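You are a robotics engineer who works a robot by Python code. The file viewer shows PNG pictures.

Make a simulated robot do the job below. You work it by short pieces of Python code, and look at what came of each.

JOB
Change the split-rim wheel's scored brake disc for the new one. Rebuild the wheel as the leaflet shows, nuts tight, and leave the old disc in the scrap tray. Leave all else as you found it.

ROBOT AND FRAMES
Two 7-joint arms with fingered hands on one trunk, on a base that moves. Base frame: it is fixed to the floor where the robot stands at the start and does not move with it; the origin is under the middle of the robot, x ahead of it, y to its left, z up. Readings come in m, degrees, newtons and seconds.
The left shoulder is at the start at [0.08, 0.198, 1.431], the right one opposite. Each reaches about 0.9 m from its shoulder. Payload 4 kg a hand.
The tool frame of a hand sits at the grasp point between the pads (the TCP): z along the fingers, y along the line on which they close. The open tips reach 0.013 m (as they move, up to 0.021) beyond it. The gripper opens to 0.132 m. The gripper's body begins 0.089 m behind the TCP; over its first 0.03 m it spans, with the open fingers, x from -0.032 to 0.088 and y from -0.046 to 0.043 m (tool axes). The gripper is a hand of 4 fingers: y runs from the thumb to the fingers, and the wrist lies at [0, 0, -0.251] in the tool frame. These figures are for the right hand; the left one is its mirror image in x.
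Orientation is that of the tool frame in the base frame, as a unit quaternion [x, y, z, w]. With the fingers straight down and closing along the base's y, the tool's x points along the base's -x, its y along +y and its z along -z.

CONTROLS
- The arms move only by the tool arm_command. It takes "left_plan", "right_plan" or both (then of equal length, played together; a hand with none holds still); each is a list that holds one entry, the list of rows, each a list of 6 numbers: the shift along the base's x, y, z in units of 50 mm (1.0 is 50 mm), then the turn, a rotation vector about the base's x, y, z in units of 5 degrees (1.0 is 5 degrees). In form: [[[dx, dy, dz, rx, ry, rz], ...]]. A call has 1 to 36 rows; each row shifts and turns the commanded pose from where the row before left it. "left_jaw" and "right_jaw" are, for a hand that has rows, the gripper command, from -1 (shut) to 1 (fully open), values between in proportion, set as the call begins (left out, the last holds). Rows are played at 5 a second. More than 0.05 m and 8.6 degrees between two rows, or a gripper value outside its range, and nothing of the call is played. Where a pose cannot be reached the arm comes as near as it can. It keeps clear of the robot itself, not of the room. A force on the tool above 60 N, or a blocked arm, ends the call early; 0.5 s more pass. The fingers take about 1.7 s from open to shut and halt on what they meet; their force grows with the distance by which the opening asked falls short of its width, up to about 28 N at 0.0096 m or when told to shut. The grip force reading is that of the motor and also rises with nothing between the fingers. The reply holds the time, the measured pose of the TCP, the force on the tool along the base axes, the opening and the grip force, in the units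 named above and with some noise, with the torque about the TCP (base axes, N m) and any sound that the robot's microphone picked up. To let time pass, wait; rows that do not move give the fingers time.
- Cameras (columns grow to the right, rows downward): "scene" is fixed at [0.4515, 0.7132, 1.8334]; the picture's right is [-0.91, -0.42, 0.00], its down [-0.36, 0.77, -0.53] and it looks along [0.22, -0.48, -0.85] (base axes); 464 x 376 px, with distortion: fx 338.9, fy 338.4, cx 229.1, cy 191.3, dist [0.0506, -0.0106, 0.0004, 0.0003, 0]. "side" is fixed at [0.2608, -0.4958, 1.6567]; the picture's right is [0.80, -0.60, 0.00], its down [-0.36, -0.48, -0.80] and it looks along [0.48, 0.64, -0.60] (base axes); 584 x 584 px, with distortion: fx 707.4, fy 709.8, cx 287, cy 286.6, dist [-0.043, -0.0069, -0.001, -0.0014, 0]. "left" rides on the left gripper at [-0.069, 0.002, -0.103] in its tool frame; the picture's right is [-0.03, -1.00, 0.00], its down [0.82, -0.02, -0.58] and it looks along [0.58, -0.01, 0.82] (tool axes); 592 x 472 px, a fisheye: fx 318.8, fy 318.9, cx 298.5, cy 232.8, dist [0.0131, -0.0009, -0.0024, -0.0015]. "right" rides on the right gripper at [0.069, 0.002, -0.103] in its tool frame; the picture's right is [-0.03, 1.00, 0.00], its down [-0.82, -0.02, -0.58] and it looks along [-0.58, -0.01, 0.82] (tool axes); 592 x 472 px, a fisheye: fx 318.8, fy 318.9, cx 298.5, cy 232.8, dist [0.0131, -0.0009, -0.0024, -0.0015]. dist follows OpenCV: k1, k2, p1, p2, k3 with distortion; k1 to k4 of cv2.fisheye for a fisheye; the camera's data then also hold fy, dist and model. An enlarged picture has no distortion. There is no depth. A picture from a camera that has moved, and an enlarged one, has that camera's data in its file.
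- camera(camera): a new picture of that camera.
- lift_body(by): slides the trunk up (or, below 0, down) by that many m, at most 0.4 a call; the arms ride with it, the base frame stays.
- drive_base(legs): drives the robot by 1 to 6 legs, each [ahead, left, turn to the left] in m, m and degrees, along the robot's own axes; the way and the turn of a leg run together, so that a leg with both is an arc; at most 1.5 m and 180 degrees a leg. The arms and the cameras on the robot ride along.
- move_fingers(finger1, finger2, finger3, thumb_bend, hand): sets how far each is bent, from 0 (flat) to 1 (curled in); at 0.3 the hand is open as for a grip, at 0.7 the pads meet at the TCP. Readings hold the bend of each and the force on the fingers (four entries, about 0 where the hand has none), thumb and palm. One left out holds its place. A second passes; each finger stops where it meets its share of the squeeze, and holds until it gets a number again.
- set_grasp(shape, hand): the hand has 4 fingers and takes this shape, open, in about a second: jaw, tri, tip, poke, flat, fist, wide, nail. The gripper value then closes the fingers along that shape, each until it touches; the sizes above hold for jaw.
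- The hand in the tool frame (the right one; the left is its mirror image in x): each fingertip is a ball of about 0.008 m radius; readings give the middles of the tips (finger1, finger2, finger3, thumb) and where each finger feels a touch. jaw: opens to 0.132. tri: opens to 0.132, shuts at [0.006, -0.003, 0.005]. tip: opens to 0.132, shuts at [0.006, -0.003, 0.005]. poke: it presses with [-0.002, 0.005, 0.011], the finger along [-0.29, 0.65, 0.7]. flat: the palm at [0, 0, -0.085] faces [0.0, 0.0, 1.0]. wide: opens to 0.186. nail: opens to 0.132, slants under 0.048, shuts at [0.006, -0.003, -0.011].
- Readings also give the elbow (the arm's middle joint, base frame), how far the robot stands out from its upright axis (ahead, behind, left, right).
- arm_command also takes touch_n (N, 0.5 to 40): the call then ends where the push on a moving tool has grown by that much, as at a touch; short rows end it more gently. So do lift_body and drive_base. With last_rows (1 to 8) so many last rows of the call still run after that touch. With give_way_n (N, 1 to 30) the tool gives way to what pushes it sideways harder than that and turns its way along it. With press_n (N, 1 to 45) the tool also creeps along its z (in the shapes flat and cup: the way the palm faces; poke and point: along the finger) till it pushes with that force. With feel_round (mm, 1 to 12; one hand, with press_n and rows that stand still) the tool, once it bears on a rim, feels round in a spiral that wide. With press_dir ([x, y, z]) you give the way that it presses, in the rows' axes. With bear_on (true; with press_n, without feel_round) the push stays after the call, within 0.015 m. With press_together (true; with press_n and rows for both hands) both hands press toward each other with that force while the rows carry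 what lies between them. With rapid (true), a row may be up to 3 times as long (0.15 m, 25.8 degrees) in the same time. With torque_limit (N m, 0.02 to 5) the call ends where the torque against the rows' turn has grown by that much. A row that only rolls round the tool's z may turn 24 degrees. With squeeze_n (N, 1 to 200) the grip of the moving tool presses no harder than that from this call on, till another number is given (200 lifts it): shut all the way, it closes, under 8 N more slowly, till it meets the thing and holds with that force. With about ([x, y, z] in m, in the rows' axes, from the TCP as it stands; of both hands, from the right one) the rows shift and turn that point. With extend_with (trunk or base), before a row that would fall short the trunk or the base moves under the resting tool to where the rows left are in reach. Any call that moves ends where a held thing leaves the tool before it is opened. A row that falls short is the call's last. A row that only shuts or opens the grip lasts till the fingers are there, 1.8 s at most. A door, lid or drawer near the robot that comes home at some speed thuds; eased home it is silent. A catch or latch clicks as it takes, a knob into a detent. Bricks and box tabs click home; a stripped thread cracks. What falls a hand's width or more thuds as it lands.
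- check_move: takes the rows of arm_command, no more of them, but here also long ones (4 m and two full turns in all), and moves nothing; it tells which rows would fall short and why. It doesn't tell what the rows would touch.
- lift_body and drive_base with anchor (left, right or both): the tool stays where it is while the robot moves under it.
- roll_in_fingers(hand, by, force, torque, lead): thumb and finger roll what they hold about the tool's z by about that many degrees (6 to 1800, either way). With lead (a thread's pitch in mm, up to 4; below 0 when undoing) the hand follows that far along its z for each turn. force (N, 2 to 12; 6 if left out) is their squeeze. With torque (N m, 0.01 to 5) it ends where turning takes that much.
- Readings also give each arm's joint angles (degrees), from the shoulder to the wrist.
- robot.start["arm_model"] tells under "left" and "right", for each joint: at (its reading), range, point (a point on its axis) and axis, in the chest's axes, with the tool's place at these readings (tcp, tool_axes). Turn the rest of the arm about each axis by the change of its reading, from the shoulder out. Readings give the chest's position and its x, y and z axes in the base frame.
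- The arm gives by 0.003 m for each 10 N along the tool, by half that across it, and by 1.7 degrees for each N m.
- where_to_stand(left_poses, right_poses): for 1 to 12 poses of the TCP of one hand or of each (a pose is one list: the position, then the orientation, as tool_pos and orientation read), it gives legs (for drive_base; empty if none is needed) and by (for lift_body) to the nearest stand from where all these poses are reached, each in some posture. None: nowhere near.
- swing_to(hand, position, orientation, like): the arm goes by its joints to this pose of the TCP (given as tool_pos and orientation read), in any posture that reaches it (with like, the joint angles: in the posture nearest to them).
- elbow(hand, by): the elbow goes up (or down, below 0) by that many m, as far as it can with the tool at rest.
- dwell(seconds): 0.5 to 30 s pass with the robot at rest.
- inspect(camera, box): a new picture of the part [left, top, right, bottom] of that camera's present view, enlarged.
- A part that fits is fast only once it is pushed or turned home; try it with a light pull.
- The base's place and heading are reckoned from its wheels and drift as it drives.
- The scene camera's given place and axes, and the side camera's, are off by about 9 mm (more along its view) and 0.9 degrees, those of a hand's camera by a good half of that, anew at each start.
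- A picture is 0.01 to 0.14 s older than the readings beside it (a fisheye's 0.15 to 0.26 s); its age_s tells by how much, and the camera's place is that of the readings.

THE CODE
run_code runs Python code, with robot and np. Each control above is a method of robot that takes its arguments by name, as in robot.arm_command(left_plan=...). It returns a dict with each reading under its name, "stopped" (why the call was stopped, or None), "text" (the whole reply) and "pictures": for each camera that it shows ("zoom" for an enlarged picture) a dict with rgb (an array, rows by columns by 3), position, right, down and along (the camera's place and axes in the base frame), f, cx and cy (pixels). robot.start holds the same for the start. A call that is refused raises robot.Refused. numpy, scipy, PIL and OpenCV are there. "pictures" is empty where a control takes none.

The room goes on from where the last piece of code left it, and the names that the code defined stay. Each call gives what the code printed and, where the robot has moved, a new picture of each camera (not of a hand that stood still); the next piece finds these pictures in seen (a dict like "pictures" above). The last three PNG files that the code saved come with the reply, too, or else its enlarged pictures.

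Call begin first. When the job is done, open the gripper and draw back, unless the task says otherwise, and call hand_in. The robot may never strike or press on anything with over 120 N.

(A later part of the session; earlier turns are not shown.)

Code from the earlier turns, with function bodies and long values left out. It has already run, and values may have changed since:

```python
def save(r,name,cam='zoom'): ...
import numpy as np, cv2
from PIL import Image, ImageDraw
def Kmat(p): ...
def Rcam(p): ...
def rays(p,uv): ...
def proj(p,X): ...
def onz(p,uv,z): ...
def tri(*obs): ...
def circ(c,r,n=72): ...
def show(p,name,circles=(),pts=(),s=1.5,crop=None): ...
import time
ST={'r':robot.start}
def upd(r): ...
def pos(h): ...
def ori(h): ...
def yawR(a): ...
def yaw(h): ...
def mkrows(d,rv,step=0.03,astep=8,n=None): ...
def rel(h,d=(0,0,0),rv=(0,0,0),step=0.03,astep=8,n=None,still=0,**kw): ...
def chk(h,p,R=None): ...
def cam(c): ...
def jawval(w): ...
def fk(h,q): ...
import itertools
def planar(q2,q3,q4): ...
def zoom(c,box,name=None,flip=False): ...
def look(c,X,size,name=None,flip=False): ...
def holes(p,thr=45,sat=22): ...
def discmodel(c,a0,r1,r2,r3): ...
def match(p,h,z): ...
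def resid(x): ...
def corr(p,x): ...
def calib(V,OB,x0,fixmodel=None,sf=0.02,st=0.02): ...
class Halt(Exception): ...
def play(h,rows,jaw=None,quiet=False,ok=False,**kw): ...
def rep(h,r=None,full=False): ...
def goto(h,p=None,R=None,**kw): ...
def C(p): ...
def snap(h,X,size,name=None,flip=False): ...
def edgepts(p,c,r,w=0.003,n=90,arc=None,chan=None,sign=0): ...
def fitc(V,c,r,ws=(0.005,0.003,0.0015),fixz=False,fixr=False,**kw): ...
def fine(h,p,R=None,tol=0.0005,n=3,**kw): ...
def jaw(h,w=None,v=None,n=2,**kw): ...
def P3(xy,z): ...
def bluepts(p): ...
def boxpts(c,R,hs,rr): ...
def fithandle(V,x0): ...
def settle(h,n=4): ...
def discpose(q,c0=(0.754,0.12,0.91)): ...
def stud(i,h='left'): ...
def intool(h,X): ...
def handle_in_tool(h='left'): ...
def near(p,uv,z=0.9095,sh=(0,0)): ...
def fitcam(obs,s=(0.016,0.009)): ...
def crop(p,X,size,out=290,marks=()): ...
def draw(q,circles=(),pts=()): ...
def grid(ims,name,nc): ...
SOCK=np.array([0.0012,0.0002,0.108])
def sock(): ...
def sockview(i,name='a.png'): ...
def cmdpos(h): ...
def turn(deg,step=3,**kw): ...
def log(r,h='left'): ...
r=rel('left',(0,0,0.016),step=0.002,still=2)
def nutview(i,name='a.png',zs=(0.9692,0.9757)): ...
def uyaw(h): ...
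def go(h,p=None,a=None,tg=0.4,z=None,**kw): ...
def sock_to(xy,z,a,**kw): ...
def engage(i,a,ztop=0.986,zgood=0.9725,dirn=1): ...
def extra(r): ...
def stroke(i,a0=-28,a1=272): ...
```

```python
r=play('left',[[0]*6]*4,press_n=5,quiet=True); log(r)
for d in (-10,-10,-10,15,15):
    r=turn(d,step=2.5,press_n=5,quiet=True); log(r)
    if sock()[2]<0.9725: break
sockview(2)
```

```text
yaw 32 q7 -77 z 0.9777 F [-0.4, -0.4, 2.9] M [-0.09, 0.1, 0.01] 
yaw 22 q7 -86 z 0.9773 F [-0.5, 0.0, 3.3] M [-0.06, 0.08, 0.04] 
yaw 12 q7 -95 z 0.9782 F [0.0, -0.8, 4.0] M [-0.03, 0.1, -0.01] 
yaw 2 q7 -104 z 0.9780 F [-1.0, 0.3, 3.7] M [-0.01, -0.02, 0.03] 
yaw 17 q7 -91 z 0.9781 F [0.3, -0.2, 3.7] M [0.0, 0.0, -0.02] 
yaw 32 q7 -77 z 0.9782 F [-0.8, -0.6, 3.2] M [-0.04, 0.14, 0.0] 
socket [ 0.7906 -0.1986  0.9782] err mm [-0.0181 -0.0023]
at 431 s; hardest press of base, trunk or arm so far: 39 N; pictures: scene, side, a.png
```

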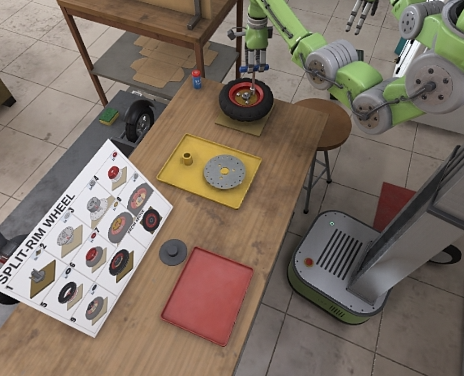

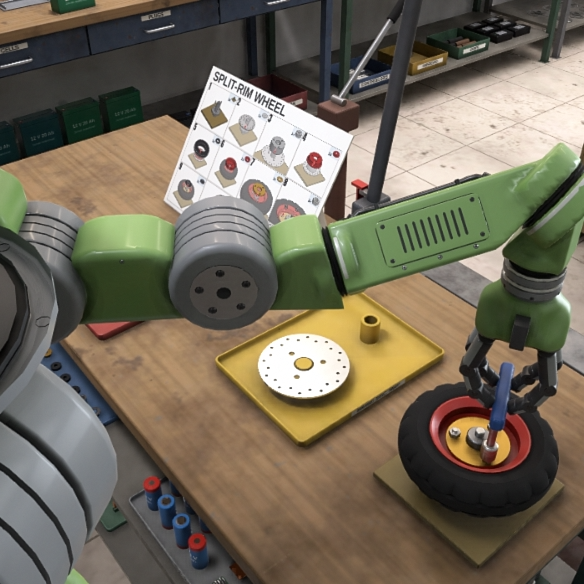

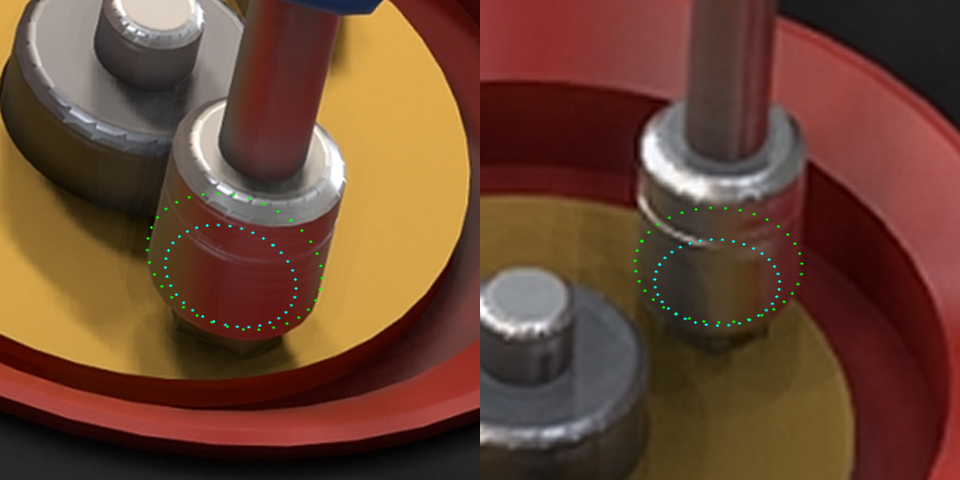

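```python
def hexpts(c,z,th,R=0.0074):
    a=np.radians(th+60*np.arange(7)); return np.stack([c[0]+R*np.cos(a),c[1]+R*np.sin(a),np.full(7,z)],1)
def hexscore(q,G,c,z,th,hh=0.0063):
    T=hexpts(c,z,th); B=T-[0,0,hh]; v=q['position']-T.mean(0); segs=[]
    for k in range(6):
        segs.append((T[k],T[k+1],1.0)); nrm=(T[k]+T[k+1])/2-P3(c,z)
        if nrm[:2]@v[:2]>0: segs+= [(B[k],B[k+1],0.4),(T[k],B[k],0.4),(T[k+1],B[k+1],0.4)]
    A=proj(q,np.array([s[0] for s in segs])); Bq=proj(q,np.array([s[1] for s in segs])); w=np.array([s[2] for s in segs])
    t=np.linspace(0.08,0.92,10)[None,:,None]; P=A[:,None]+(Bq-A)[:,None]*t; d=Bq-A; n=np.stack([-d[:,1],d[:,0]],1); n/=np.linalg.norm(n,axis=1,keepdims=True)+1e-9
    x=np.clip(P[...,0].round().astype(int),0,G.shape[1]-1); y=np.clip(P[...,1].round().astype(int),0,G.shape[0]-1)
    g=G[y,x]; val=np.linalg.norm(g[...,0]*n[:,None,None,0]+g[...,1]*n[:,None,None,1],axis=-1)
    return (np.sqrt(val).mean(1)*w).sum()/w.sum()
def gradim(q,s=2.0):
    im=cv2.GaussianBlur(q['rgb'].astype(np.float32),(0,0),s); return np.stack([cv2.Sobel(im,cv2.CV_32F,1,0),cv2.Sobel(im,cv2.CV_32F,0,1)],-1)
from scipy.optimize import minimize
def hexfit(c,zr=(0.9745,0.988),name='a.png',p=None,size=0.034,ret=False):
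    X=P3(c,np.mean(zr)-0.002); p=p or snap('side',X,0.11); q=crop(p,X,size,out=400); G=gradim(q); rt=q['right'][:2]/np.linalg.norm(q['right'][:2])
    best=max((hexscore(q,G,c+rt*l,z,th),l,z,th) for l in (-0.0003,0,0.0003) for z in np.arange(zr[0],zr[1],0.0004) for th in range(0,60,4))
    _,l0,z0,t0=best
    best=max((hexscore(q,G,c+rt*l,z,th),l,z,th) for l in l0+np.array([-2e-4,-1e-4,0,1e-4,2e-4]) for z in z0+np.arange(-3,4)*1e-4 for th in t0+np.arange(-4,5))
    s,l,z,th=best; T=hexpts(c+rt*l,z,th); im=draw(q,[np.vstack([T[k]+(T[k+1]-T[k])*np.linspace(0,1,5)[:,None] for k in range(6)])])
    if name: Image.fromarray(im).save(name)
    print('nut top z %.4f corner angle %.0f score %.1f lat %.1f'%(z,th%60,s,l*1000)); ST['im']=im
    return z,th%60
sock_to(stud(2),1.0,30,step=0.005,still=2,quiet=True)
ims=[]
for i in range(3): hexfit(stud(i),name=None); ims.append(ST['im'])
grid(ims,'a.png',3)
```

```text
nut top z 0.9750 corner angle 29 score 6.5 lat 0.3
nut top z 0.9750 corner angle 3 score 12.1 lat 0.1
nut top z 0.9764 corner angle 52 score 12.3 lat 0.4
at 433 s; hardest press of base, trunk or arm so far: 39 N; pictures: scene, left, side, a.png
```

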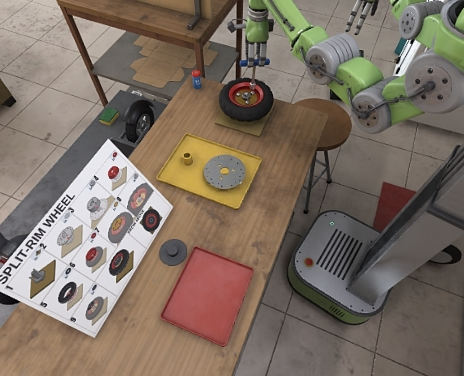

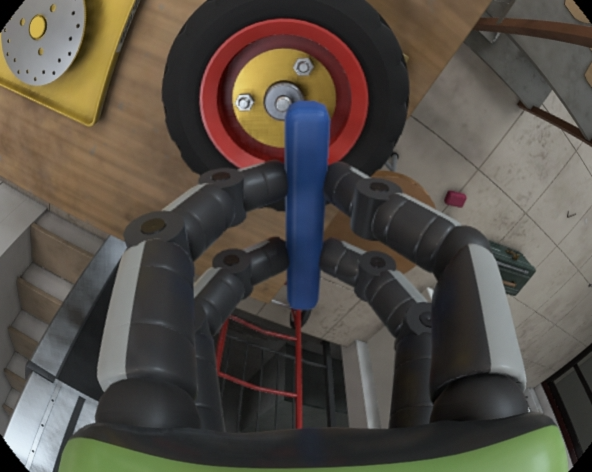

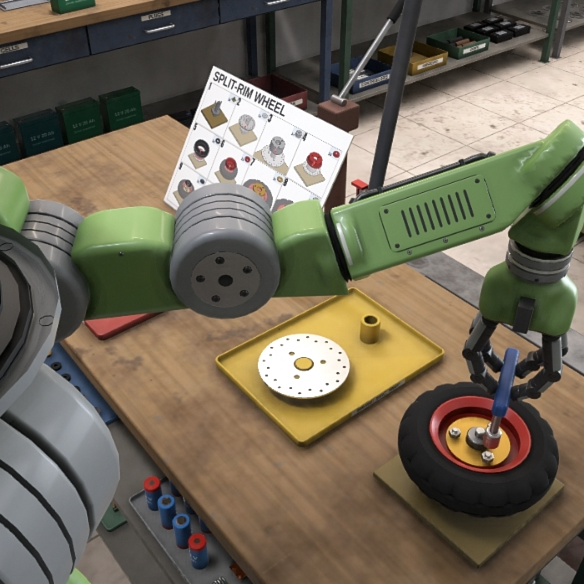

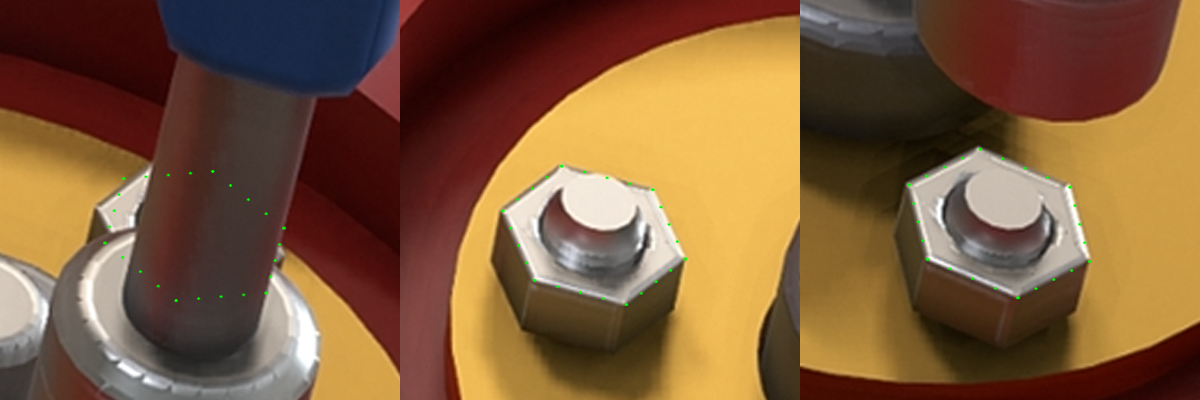

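```python
def polyscore(q,G,polys):
    tot=0;n=0
    for P in polys:
        uv=proj(q,P); d=np.gradient(uv,axis=0); nr=np.stack([-d[:,1],d[:,0]],1); nr/=np.linalg.norm(nr,axis=1,keepdims=True)+1e-9
        x=np.clip(uv[:,0].round().astype(int),0,G.shape[1]-1); y=np.clip(uv[:,1].round().astype(int),0,G.shape[0]-1); g=G[y,x]
        tot+=np.sqrt(np.linalg.norm(g[...,0]*nr[:,None,0]+g[...,1]*nr[:,None,1],axis=-1)).sum(); n+=len(P)
    return tot/n
def sockpolys(q,s,R=0.010):
    v=q['position']-s; a0=np.arctan2(v[1],v[0]); a=a0+np.linspace(-1.45,1.45,24)
    out=[np.stack([s[0]+R*np.cos(a),s[1]+R*np.sin(a),np.full(len(a),s[2])],1)]
    for sg in(-1,1):
        b=a0+sg*np.pi/2; zz=np.linspace(0.001,0.018,14); out.append(np.stack([np.full(14,s[0]+R*np.cos(b)),np.full(14,s[1]+R*np.sin(b)),s[2]+zz],1))
        zz=np.linspace(0.024,0.036,8); out.append(np.stack([np.full(8,s[0]+0.005*np.cos(b)),np.full(8,s[1]+0.005*np.sin(b)),s[2]+zz],1))
    return out
def sockfit(name='b.png'):
    s0=sock(); X=s0+[0,0,0.012]; Q=[crop(snap(c,X,sz),X,0.06,out=400) for c,sz in (('side',0.11),('scene',0.25))]
    s=s0.copy()
    for sig,rng,st in ((3.0,0.004,0.001),(1.5,0.0009,0.0003)):
        Gs=[gradim(q,sig) for q in Q]; g=np.arange(-rng,rng+1e-6,st)
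        best=max(((sum(polyscore(q,G,sockpolys(q,s+d)) for q,G in zip(Q,Gs)),tuple(d)) for d in map(np.array,itertools.product(g,g,g))))
        s=s+np.array(best[1])
    ST['ims']=[draw(q,[np.vstack(sockpolys(q,s))]) for q in Q]
    if name: grid(ST['ims'],name,2)
    print('socket seen',s,'minus reading mm',((s-s0)*1000).round(1),'in tool',(intool('left',s)*1000).round(1)); return s
sock_to(stud(2),0.988,-38,step=0.005,still=4,quiet=True); t=time.time(); s=sockfit(); print(time.time()-t,(s[:2]-stud(2))*1000)
```

```text
socket seen [ 0.7906 -0.1971  0.9869] minus reading mm [ 0.   1.  -1.3] in tool [  1.8   1.  109.3]
10.085277795791626 [-0.033   1.5427]
at 436 s; hardest press of base, trunk or arm so far: 39 N; pictures: scene, left, side, b.png
```

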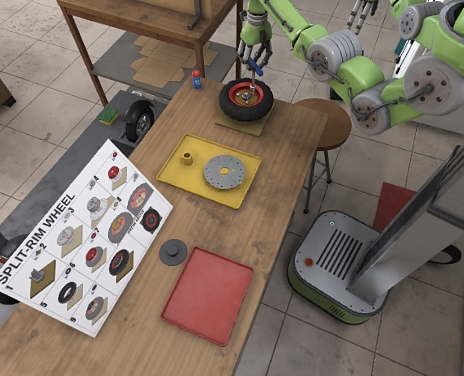

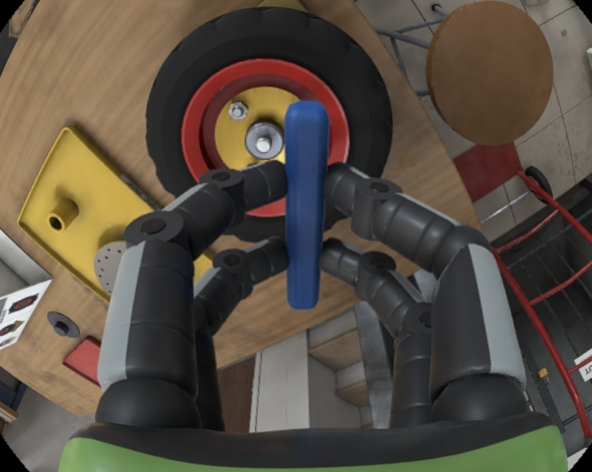

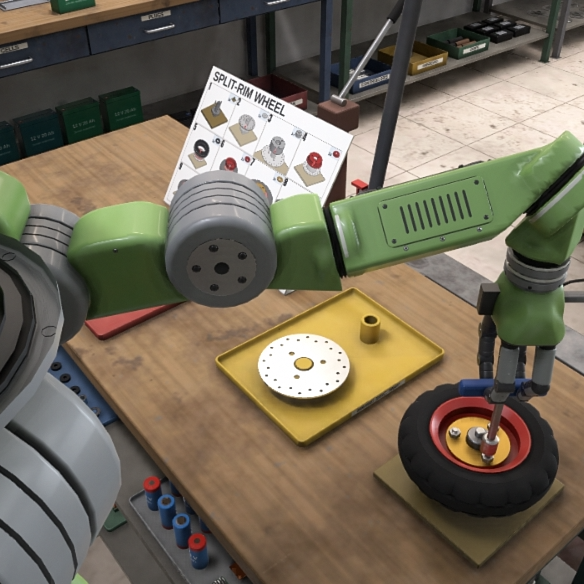

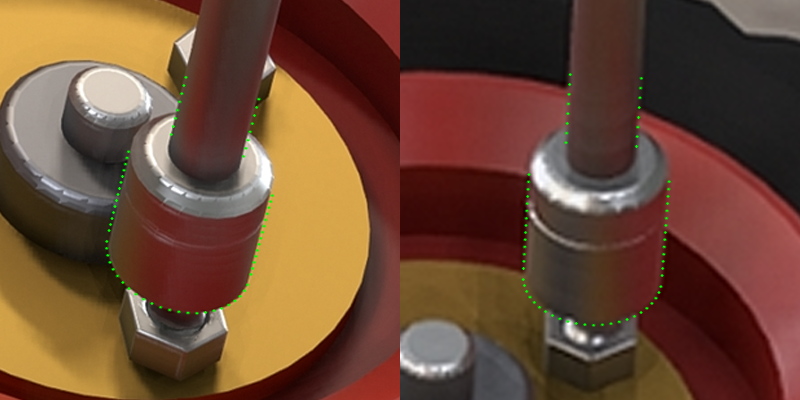

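```python
SOCK=np.array([0.0014,0.0005,0.1088])
rel('left',(0,-0.0012,-0.004),n=2,still=3,quiet=True); s=sockfit(); print((s[:2]-stud(2))*1000)
r=rel('left',(0,0,-0.018),step=0.002,touch_n=3.5,quiet=True); log(r)
sockview(2)
```

```text
socket seen [ 0.791  -0.1983  0.9822] minus reading mm [ 0.   1.  -1.6] in tool [  2.    1.3 110.4]
[0.3137 0.2655]
yaw -38 q7 -142 z 0.9689 F [-0.1, 0.5, 0.2] M [-0.01, -0.02, 0.02] STOP
socket [ 0.7905 -0.1985  0.9689] err mm [-0.1211  0.1422]
at 439 s; hardest press of base, trunk or arm so far: 39 N; pictures: scene, left, side, b.png, a.png
```

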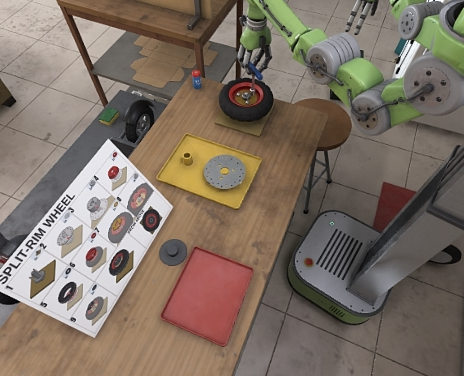

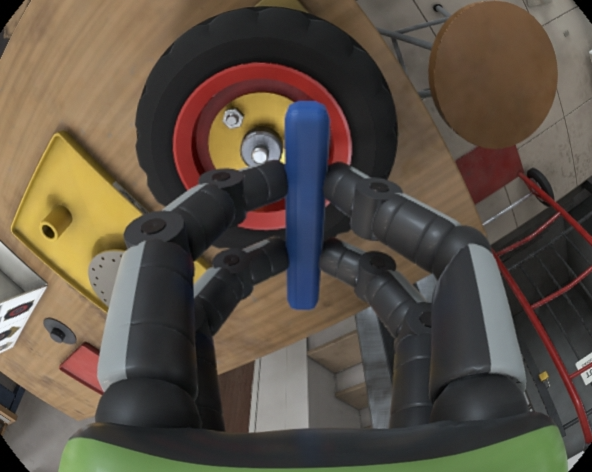

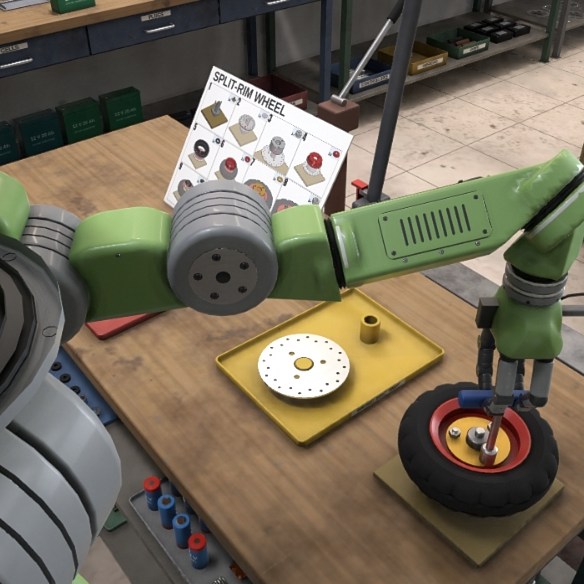

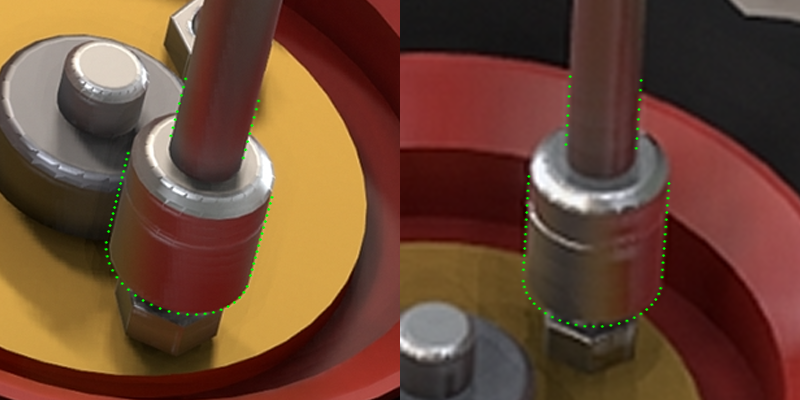

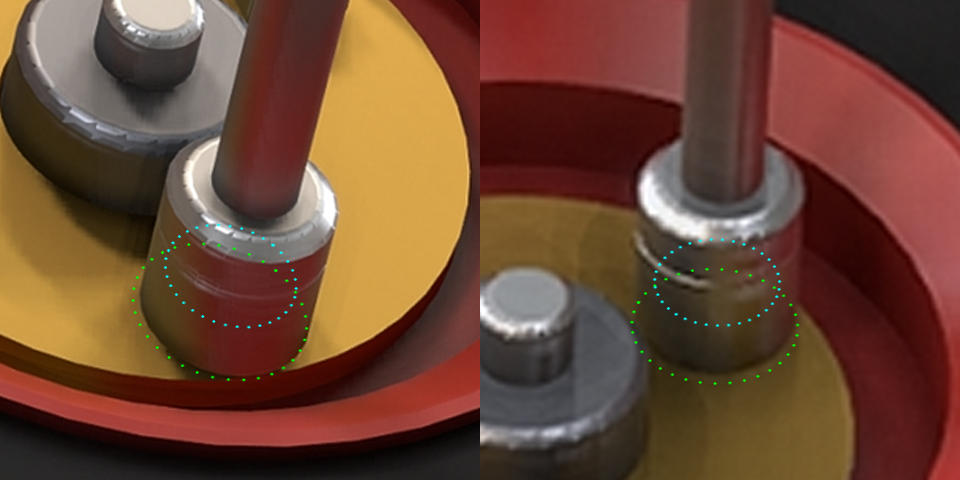

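```python
def spin(a1,tl=0.6,n=3):
    d=(a1-uyaw('left'))/n
    for k in range(n):
        r=turn(d,step=8,torque_limit=tl,quiet=True); log(r)
        if r['stopped']: raise Halt('torque')
        if r['left_wrist_force'][2]>4: rel('left',(0,0,0.001),quiet=True)
def liftoff(z=1.0,back=0):
    if back: turn(back,step=4,quiet=True)
    rel('left',(0,0,0.012),step=0.003,quiet=True); go('left',None,None,z=z+SOCK[2],step=0.008,still=2,quiet=True)
def engage(i,th,ztop,lo=-56,zgood=None):
    a=lo+(th+30-lo)%60
    if abs(uyaw('left')-a)>30: rel('left',(0,0,0),(0,0,a-uyaw('left')),astep=22,quiet=True)
    zh=max(ztop,0.979)+0.005
    sock_to(stud(i),zh+0.003,a,step=0.01,still=3,quiet=True)
    for k in range(3):
        e=stud(i)-sockfit(None)[:2]
        if np.linalg.norm(e)<0.0007: break
        rel('left',(e[0]*0.8,e[1]*0.8,-0.0015),n=2,still=3,quiet=True)
    r=rel('left',(0,0,0.966-sock()[2]),step=0.002,touch_n=3.5,quiet=True); z=sock()[2]
    print('down to %.4f (nut top %.4f) at yaw %.0f, err %s'%(z,ztop,uyaw('left'),(e*1000).round(1)))
    return z<ztop-0.003
spin(282); liftoff(); z,th=hexfit(stud(2),name='s0.png')
if engage(2,th,z):
    spin(282); liftoff(); z,th=hexfit(stud(2),name='s1.png')
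```

```text
yaw 69 q7 -44 z 0.9723 F [-0.9, -0.7, -0.4] M [-0.09, 0.05, -0.02] 
yaw 175 q7 53 z 0.9701 F [0.6, -0.4, 0.0] M [-0.11, -0.2, -0.02] 
yaw -78 q7 154 z 0.9702 F [-0.1, 0.8, 0.0] M [0.01, -0.02, -0.01] 
nut top z 0.9776 corner angle 8 score 12.2 lat 0.3
socket seen [ 0.7908 -0.1968  0.9871] minus reading mm [0.  0.3 0. ] in tool [  1.5   0.8 108.8]
socket seen [ 0.7904 -0.1984  0.9855] minus reading mm [-0.3  0.7 -0.4] in tool [  1.9   1.  109.2]
down to 0.9708 (nut top 0.9776) at yaw -22, err [ 0.2 -0.3]
yaw 79 q7 -36 z 0.9709 F [-0.3, -0.1, -0.2] M [-0.07, 0.01, -0.04] 
yaw -179 q7 55 z 0.9706 F [0.7, -1.1, -0.3] M [-0.02, -0.04, -0.05] 
yaw -78 q7 153 z 0.9705 F [-0.8, -0.4, 0.4] M [-0.08, 0.04, -0.04] 
nut top z 0.9787 corner angle 8 score 12.5 lat 0.3
at 471 s; hardest press of base, trunk or arm so far: 39 N; pictures: scene, left, side, s0.png, s1.png
```

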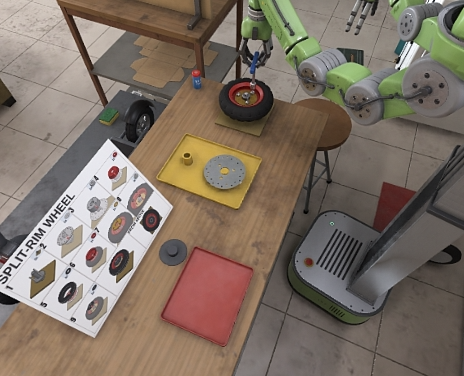

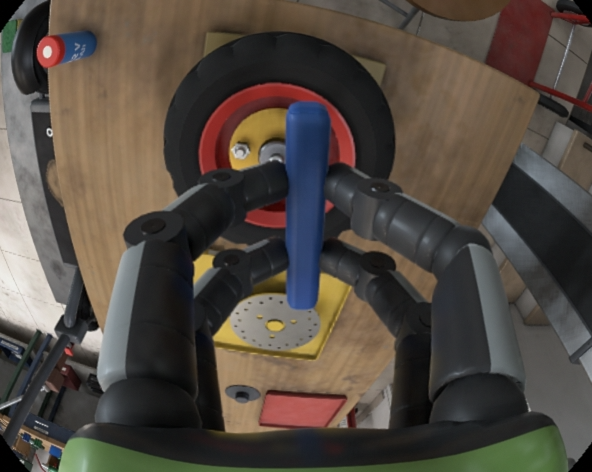

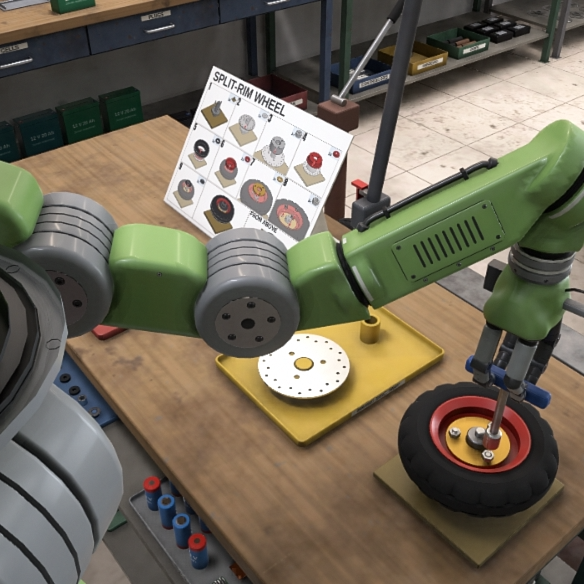

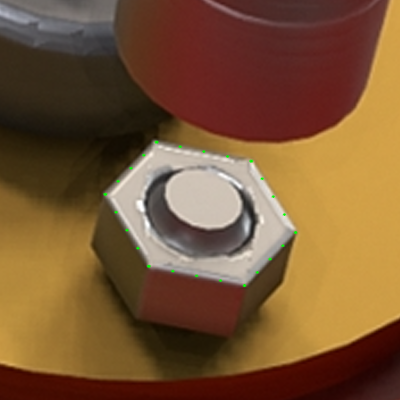

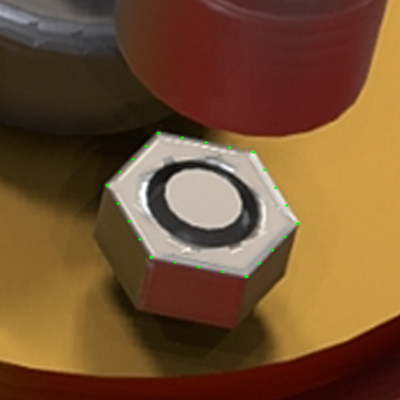

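```python
for k in range(2):
    z0=z
    if not engage(2,th,z): break
    spin(282); liftoff(1.003); z,th=hexfit(stud(2),name='s%d.png'%k)
    if z-z0<0.0006 or z-z0>0.002: break
```

```text
socket seen [ 0.7909 -0.1973  0.9866] minus reading mm [-0.3  0.4 -1.1] in tool [  1.8   0.8 109.9]
socket seen [ 0.791  -0.1981  0.9841] minus reading mm [ 1.   0.7 -1. ] in tool [  0.7   1.5 109.8]
down to 0.9713 (nut top 0.9787) at yaw -22, err [-0.4 -0.5]
yaw 79 q7 -35 z 0.9708 F [-0.1, -0.5, 0.0] M [-0.06, -0.02, 0.01] 
yaw -179 q7 58 z 0.9713 F [0.3, -0.2, -0.6] M [-0.02, -0.07, -0.01] 
yaw -78 q7 153 z 0.9701 F [1.0, 0.4, 0.4] M [-0.07, -0.04, -0.04] 
nut top z 0.9797 corner angle 8 score 12.8 lat 0.3
socket seen [ 0.7907 -0.1969  0.9871] minus reading mm [ 0.7 -0.3 -0.4] in tool [  0.6   0.5 109.2]
socket seen [ 0.7906 -0.1982  0.9855] minus reading mm [-0.6 -0.3 -1.1] in tool [  1.8   0.  109.9]
down to 0.9715 (nut top 0.9797) at yaw -22, err [ 0.1 -0.4]
yaw 79 q7 -34 z 0.9716 F [-0.7, -0.6, -1.0] M [-0.06, -0.06, 0.01] 
yaw -179 q7 58 z 0.9711 F [0.4, -1.1, 0.1] M [-0.04, 0.0, 0.01] 
yaw -78 q7 154 z 0.9709 F [1.3, -0.8, 0.6] M [-0.06, -0.05, -0.03] 
nut top z 0.9806 corner angle 10 score 12.8 lat 0.0
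at 511 s; hardest press of base, trunk or arm so far: 39 N; pictures: scene, left, side, s0.png, s1.png
```

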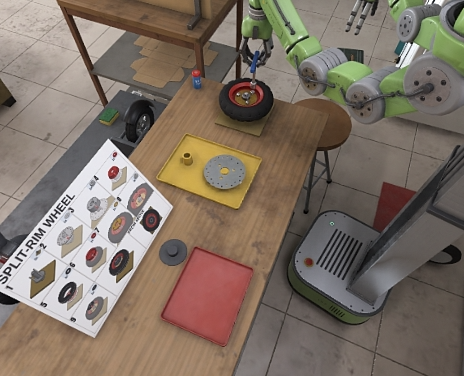

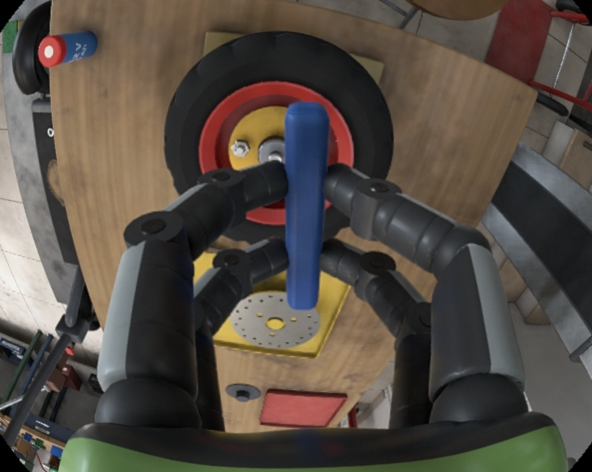

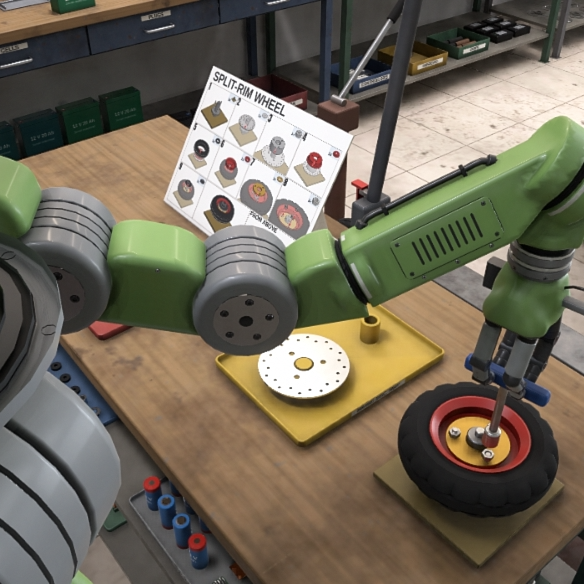

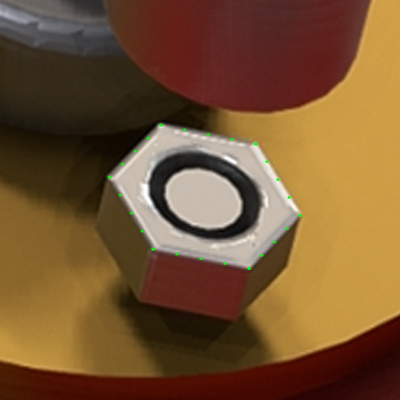

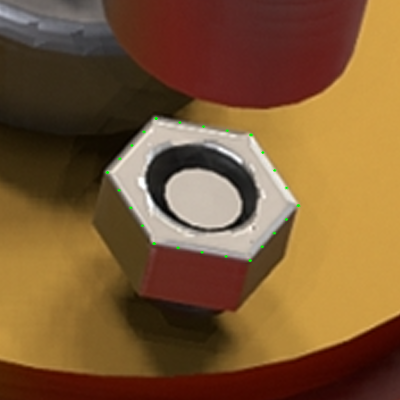

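```python
z0=z
if engage(2,th,z):
    spin(282); liftoff(1.003,back=-3); z,th=hexfit(stud(2),name='s0.png')
```

```text
socket seen [ 0.7909 -0.1968  0.988 ] minus reading mm [ 0.   0.3 -1. ] in tool [  1.5   0.8 109.8]
socket seen [ 0.7911 -0.1977  0.987 ] minus reading mm [-0.7  1.  -1. ] in tool [  2.4   1.2 109.8]
socket seen [ 0.7905 -0.1991  0.9852] minus reading mm [0.3 0.7 0. ] in tool [  1.4   1.3 108.8]
down to 0.9702 (nut top 0.9806) at yaw -20, err [0.1 0.5]
yaw 81 q7 -33 z 0.9726 F [0.5, 0.5, -0.8] M [-0.03, -0.02, 0.01] 
yaw -178 q7 57 z 0.9711 F [0.5, -1.1, -0.6] M [-0.08, -0.06, -0.01] 
yaw -78 q7 152 z 0.9714 F [0.7, -1.2, 0.9] M [-0.09, -0.06, -0.03] 
nut top z 0.9801 corner angle 2 score 12.9 lat 0.3
at 532 s; hardest press of base, trunk or arm so far: 39 N; pictures: scene, side, s0.png
```

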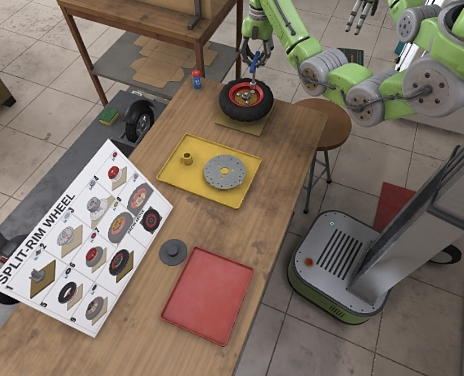

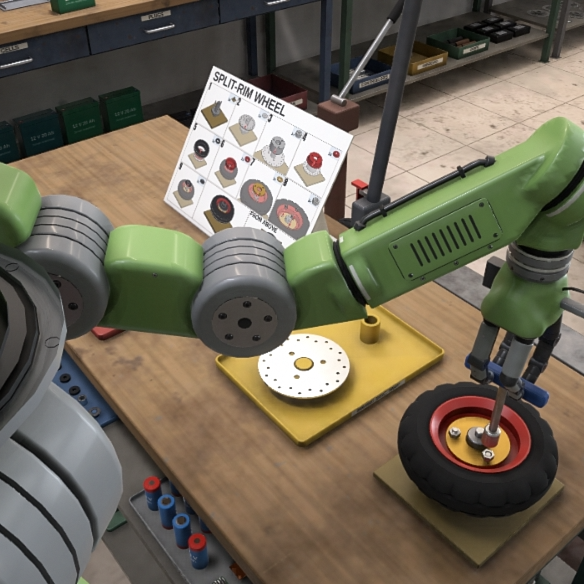

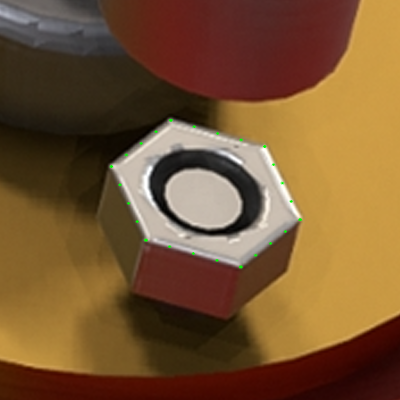

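```python
go('left',None,None,z=1.012+SOCK[2],quiet=True); sock_to(stud(1),1.01,282,quiet=True)
z,th=hexfit(stud(1),name=None); 
ok=engage(1,th,z); grid(ST['ims'],'b.png',2)
if ok:
    for k in range(8):
        r=turn(8,step=2.7,torque_limit=0.8,quiet=True); log(r)
    spin(282); liftoff(1.003); z,th=hexfit(stud(1),name='s0.png')
```

```text
nut top z 0.9750 corner angle 3 score 11.9 lat 0.1
socket seen [ 0.7891 -0.1463  0.9854] minus reading mm [-0.4  1.3 -1. ] in tool [  2.4   1.5 109.8]
down to 0.9706 (nut top 0.9750) at yaw -27, err [-0.3 -0.3]
yaw -19 q7 -130 z 0.9711 F [-0.1, -0.2, -1.4] M [-0.06, 0.01, -0.16] 
yaw -11 q7 -123 z 0.9710 F [0.4, -1.3, -0.4] M [-0.04, 0.02, -0.1] 
yaw -3 q7 -116 z 0.9711 F [0.2, 0.3, -1.1] M [-0.03, -0.03, -0.12] 
yaw 5 q7 -109 z 0.9701 F [0.8, 0.3, -1.2] M [-0.04, 0.04, -0.06] 
yaw 13 q7 -102 z 0.9701 F [-0.2, -1.3, -0.7] M [-0.06, 0.04, -0.08] 
yaw 21 q7 -94 z 0.9701 F [0.3, 0.4, -0.9] M [-0.04, 0.08, -0.08] 
yaw 29 q7 -87 z 0.9700 F [-0.2, 0.1, 1.1] M [-0.04, 0.01, -0.05] 
yaw 37 q7 -80 z 0.9712 F [0.0, -0.7, -0.7] M [-0.04, -0.03, -0.09] 
yaw 119 q7 -8 z 0.9708 F [-2.0, -0.7, 1.8] M [-0.05, 0.08, -0.01] 
yaw -160 q7 74 z 0.9710 F [-1.0, -1.5, 1.5] M [-0.11, 0.06, -0.04] 
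yaw -78 q7 152 z 0.9709 F [-0.8, -1.6, 0.0] M [-0.2, 0.02, -0.03] 
nut top z 0.9759 corner angle 8 score 12.0 lat 0.1
at 561 s; hardest press of base, trunk or arm so far: 39 N; pictures: scene, left, side, b.png, s0.png
```

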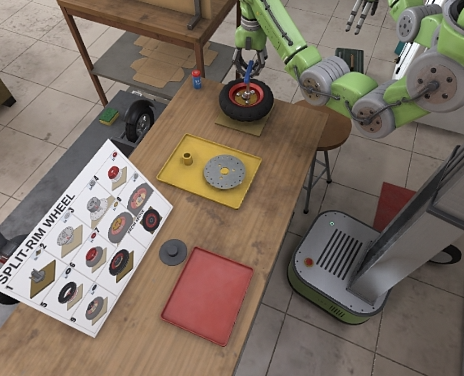

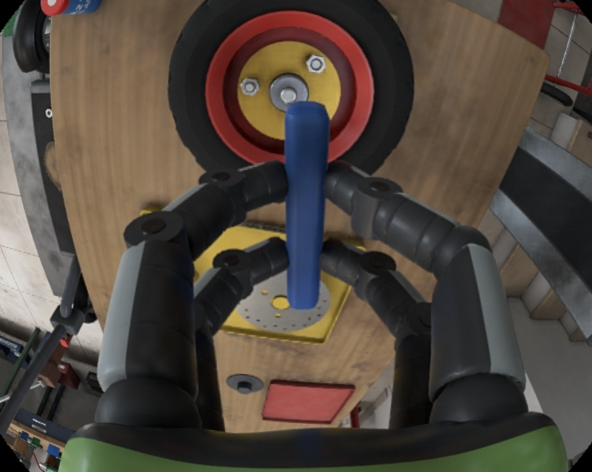

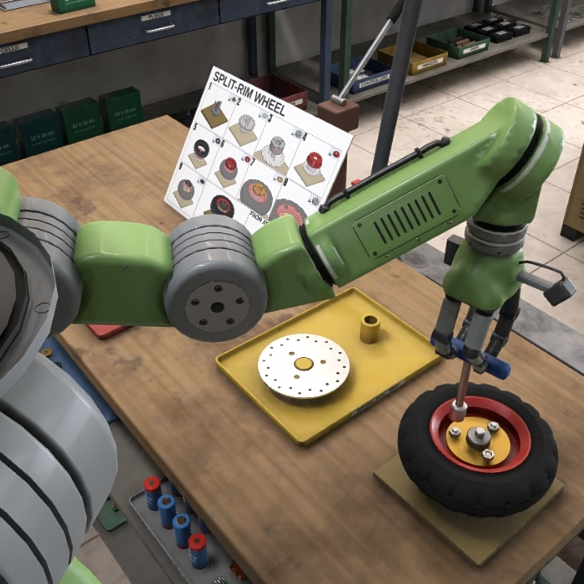

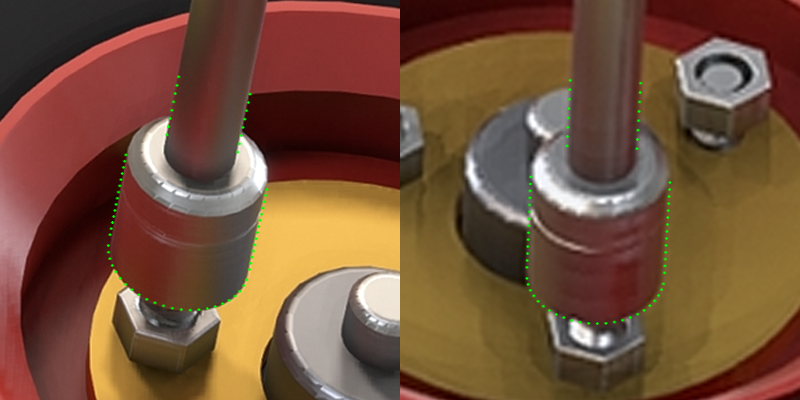

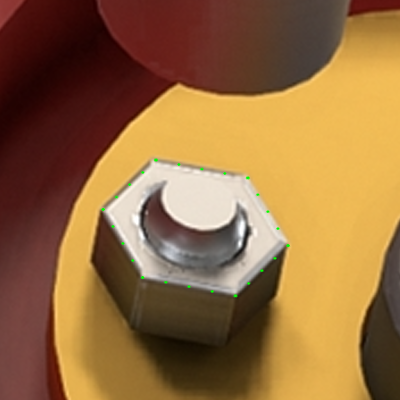

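```python
SOCK=np.array([0.0016,0.0008,0.1093])
def log(r,h='left',short=True): print('   yaw %.0f z %.4f'%(uyaw(h),sock()[2]),'F',r[h+'_wrist_force'],'M',r[h+'_moment'],'STOP' if r['stopped'] else '')
def spin(a1,tl=0.6,n=3,v=False):
    d=(a1-uyaw('left'))/n
    for k in range(n):
        r=turn(d,step=8,torque_limit=tl,quiet=True)
        if v or k==n-1: log(r)
        if r['stopped']: raise Halt('torque')
        if r['left_wrist_force'][2]>4: rel('left',(0,0,0.001),quiet=True)
def undo(i,z,th,n):
    for k in range(n):
        z0=z
        if not engage(i,th,z): raise Halt('no engage')
        spin(282); liftoff(1.003,back=-3); z,th=hexfit(stud(i),name='s%d.png'%(k%2))
        if z-z0<0.0006 or z-z0>0.002: break
    return z,th
z,th=undo(1,z,th,3)
```

```text
socket seen [ 0.7889 -0.1464  0.9866] minus reading mm [ 0.7  0.  -0.1] in tool [  1.    1.1 109.4]
down to 0.9709 (nut top 0.9759) at yaw -22, err [-0.2 -0.3]
   yaw 282 z 0.9708 F [0.7, -2.7, 0.0] M [-0.15, -0.03, -0.01] 
nut top z 0.9769 corner angle 9 score 12.5 lat 0.1
socket seen [ 0.7892 -0.1457  0.9863] minus reading mm [ 0.3  0.  -0.7] in tool [  1.3   0.9 110. ]
socket seen [ 0.7886 -0.1468  0.9849] minus reading mm [-0.6  1.  -2. ] in tool [  2.5   1.5 111.3]
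down to 0.9705 (nut top 0.9769) at yaw -21, err [0.1 0.1]
   yaw 282 z 0.9704 F [0.5, -0.6, -0.8] M [-0.06, -0.04, -0.02] 
nut top z 0.9780 corner angle 9 score 12.9 lat 0.0
socket seen [ 0.7891 -0.1455  0.9854] minus reading mm [ 0.4  0.4 -2.1] in tool [  1.4   1.3 111.4]
socket seen [ 0.789  -0.146   0.9854] minus reading mm [ 0.   0.3 -0.7] in tool [  1.7   1.1 110. ]
socket seen [ 0.789 -0.147  0.984] minus reading mm [ 0.  1. -1.] in tool [  2.    1.7 110.3]
down to 0.9715 (nut top 0.9780) at yaw -21, err [-0.2  0.3]
   yaw 282 z 0.9699 F [-0.6, -0.3, 0.1] M [-0.07, 0.02, 0.01] 
nut top z 0.9790 corner angle 8 score 13.1 lat 0.0
at 626 s; hardest press of base, trunk or arm so far: 39 N; pictures: scene, side, s1.png, s0.png
```

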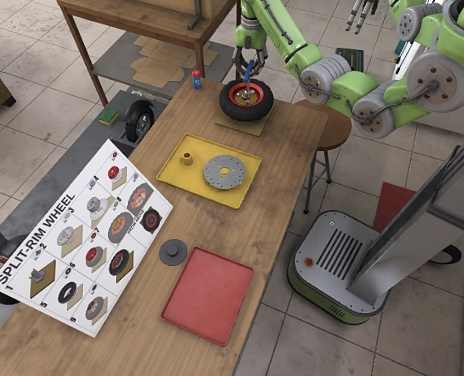

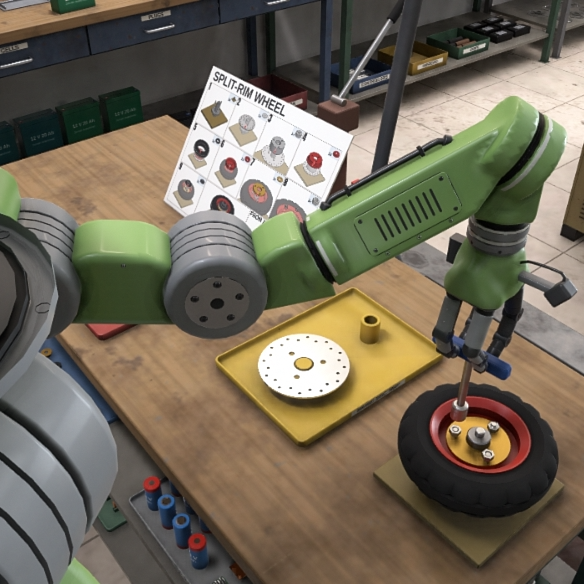

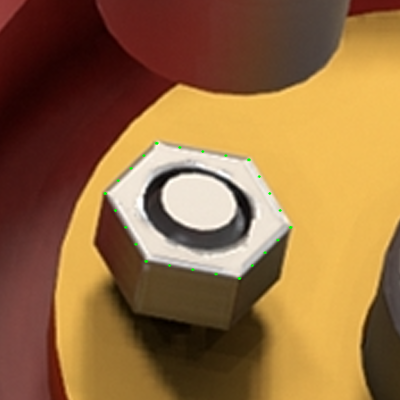

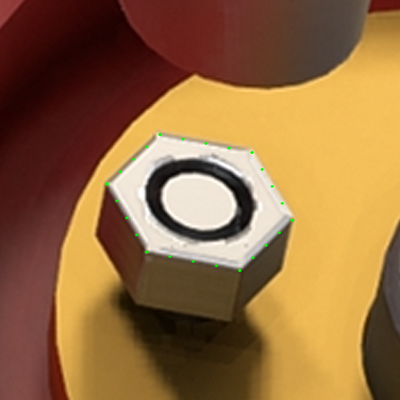

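```python
z,th=undo(1,z,th,2)
```

```text
socket seen [ 0.7887 -0.1462  0.9864] minus reading mm [ 0.6  0.3 -2. ] in tool [  1.1   1.3 111.3]
down to 0.9699 (nut top 0.9790) at yaw -22, err [ 0.1 -0.5]
   yaw 282 z 0.9705 F [-0.7, -0.4, -0.4] M [-0.12, 0.03, -0.05] 
nut top z 0.9803 corner angle 7 score 13.4 lat -0.1
socket seen [ 0.7894 -0.1454  0.988 ] minus reading mm [ 0.   1.3 -1. ] in tool [  2.1   2.  110.3]
socket seen [ 0.789  -0.1458  0.9861] minus reading mm [ 1.3  1.6 -1.6] in tool [  1.    2.8 110.9]
socket seen [ 0.7884 -0.146   0.9847] minus reading mm [ 1.6  1.  -1.6] in tool [  0.5   2.3 110.9]
down to 0.9705 (nut top 0.9803) at yaw -23, err [ 0.4 -0.7]
   yaw 282 z 0.9712 F [0.1, 0.8, 0.5] M [-0.04, -0.01, 0.01] 
nut top z 0.9801 corner angle 10 score 13.6 lat -0.3
at 671 s; hardest press of base, trunk or arm so far: 39 N; pictures: scene, side, s0.png, s1.png
```

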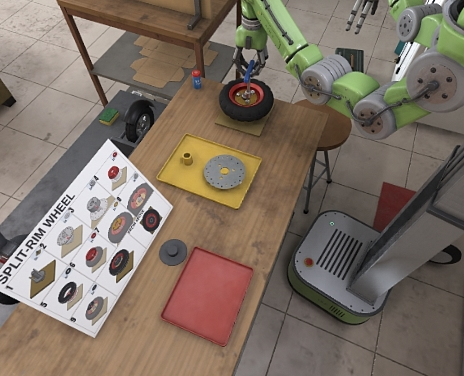

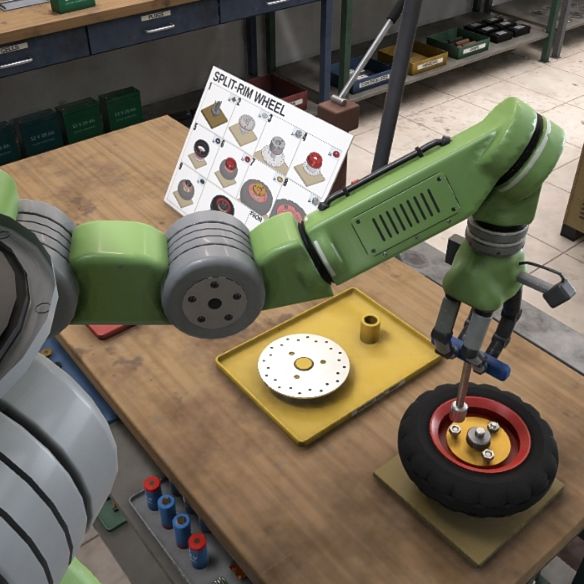

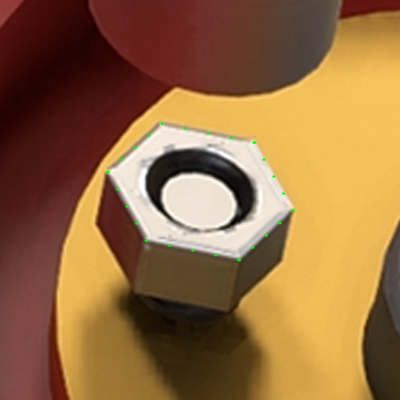

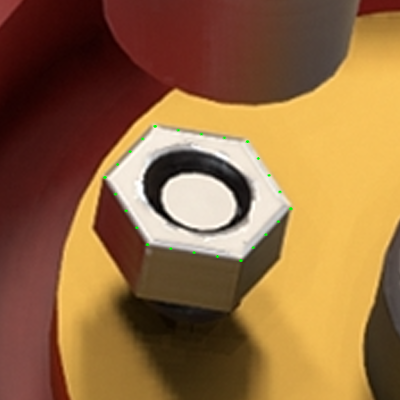

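```python
SOCK=np.array([0.0015,0.0015,0.110])
go('left',None,None,z=1.012+SOCK[2],quiet=True); sock_to(stud(0),1.012,282,quiet=True); sock_to(stud(0),1.003,282,quiet=True,still=2)
z,th=hexfit(stud(0),name='a.png')
z,th=undo(0,z,th,3); grid(ST['ims'],'b.png',2); rep('left',full=True)
```

```text
nut top z 0.9755 corner angle 2 score 12.9 lat -0.1
socket seen [ 0.8342 -0.1708  0.9862] minus reading mm [ 0.7  0.3 -1. ] in tool [  1.    2.1 111. ]
down to 0.9691 (nut top 0.9755) at yaw -28, err [ 0.4 -0.2]
   yaw 282 z 0.9700 F [0.7, -0.2, 0.0] M [-0.06, -0.06, 0.01] 
nut top z 0.9765 corner angle 8 score 12.7 lat -0.1
socket seen [ 0.8339 -0.1705  0.9865] minus reading mm [-0.7  0.7 -1.3] in tool [  2.4   1.9 111.3]
socket seen [ 0.835  -0.1713  0.9852] minus reading mm [0.  0.  0.3] in tool [  1.5   1.5 109.7]
down to 0.9689 (nut top 0.9765) at yaw -22, err [-0.3  0.3]
   yaw 282 z 0.9709 F [0.8, 0.5, -0.2] M [0.0, -0.06, 0.0] 
nut top z 0.9775 corner angle 9 score 13.4 lat -0.1
socket seen [ 0.8345 -0.1701  0.9866] minus reading mm [ 1.   0.6 -0.4] in tool [  0.8   2.4 110.4]
socket seen [ 0.835  -0.1712  0.9851] minus reading mm [0.3 0.7 0.4] in tool [  1.5   2.3 109.6]
down to 0.9703 (nut top 0.9775) at yaw -21, err [-0.3  0.2]
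   yaw 282 z 0.9698 F [0.4, -1.3, 0.7] M [-0.06, -0.06, 0.01] 
nut top z 0.9786 corner angle 8 score 13.6 lat -0.1
l p [ 0.8338 -0.1734  1.1129] yaw -80.9 tilt [0. 0.] F [-0.2, -0.2, -0.4] M [-0.03, 0.02, -0.03] gap 0.0126 grip 27.7 
  ff [26.4, 26.7, 25.4, 0.0, 27.6, 0.0] bend [0.67, 0.68, 0.68, 0.66] tips [[-0.0185, 0.0123, 0.0039], [0.0179, 0.0134, 0.003], [0.0181, -0.0115, 0.0046], [-0.0175, -0.0122, 0.0035]] q [-17.6, 52.6, 6.7, 57.2, 111.4, 157.8, 148.1]
at 733 s; hardest press of base, trunk or arm so far: 39 N; pictures: scene, left, side, s1.png, s0.png, b.png
```

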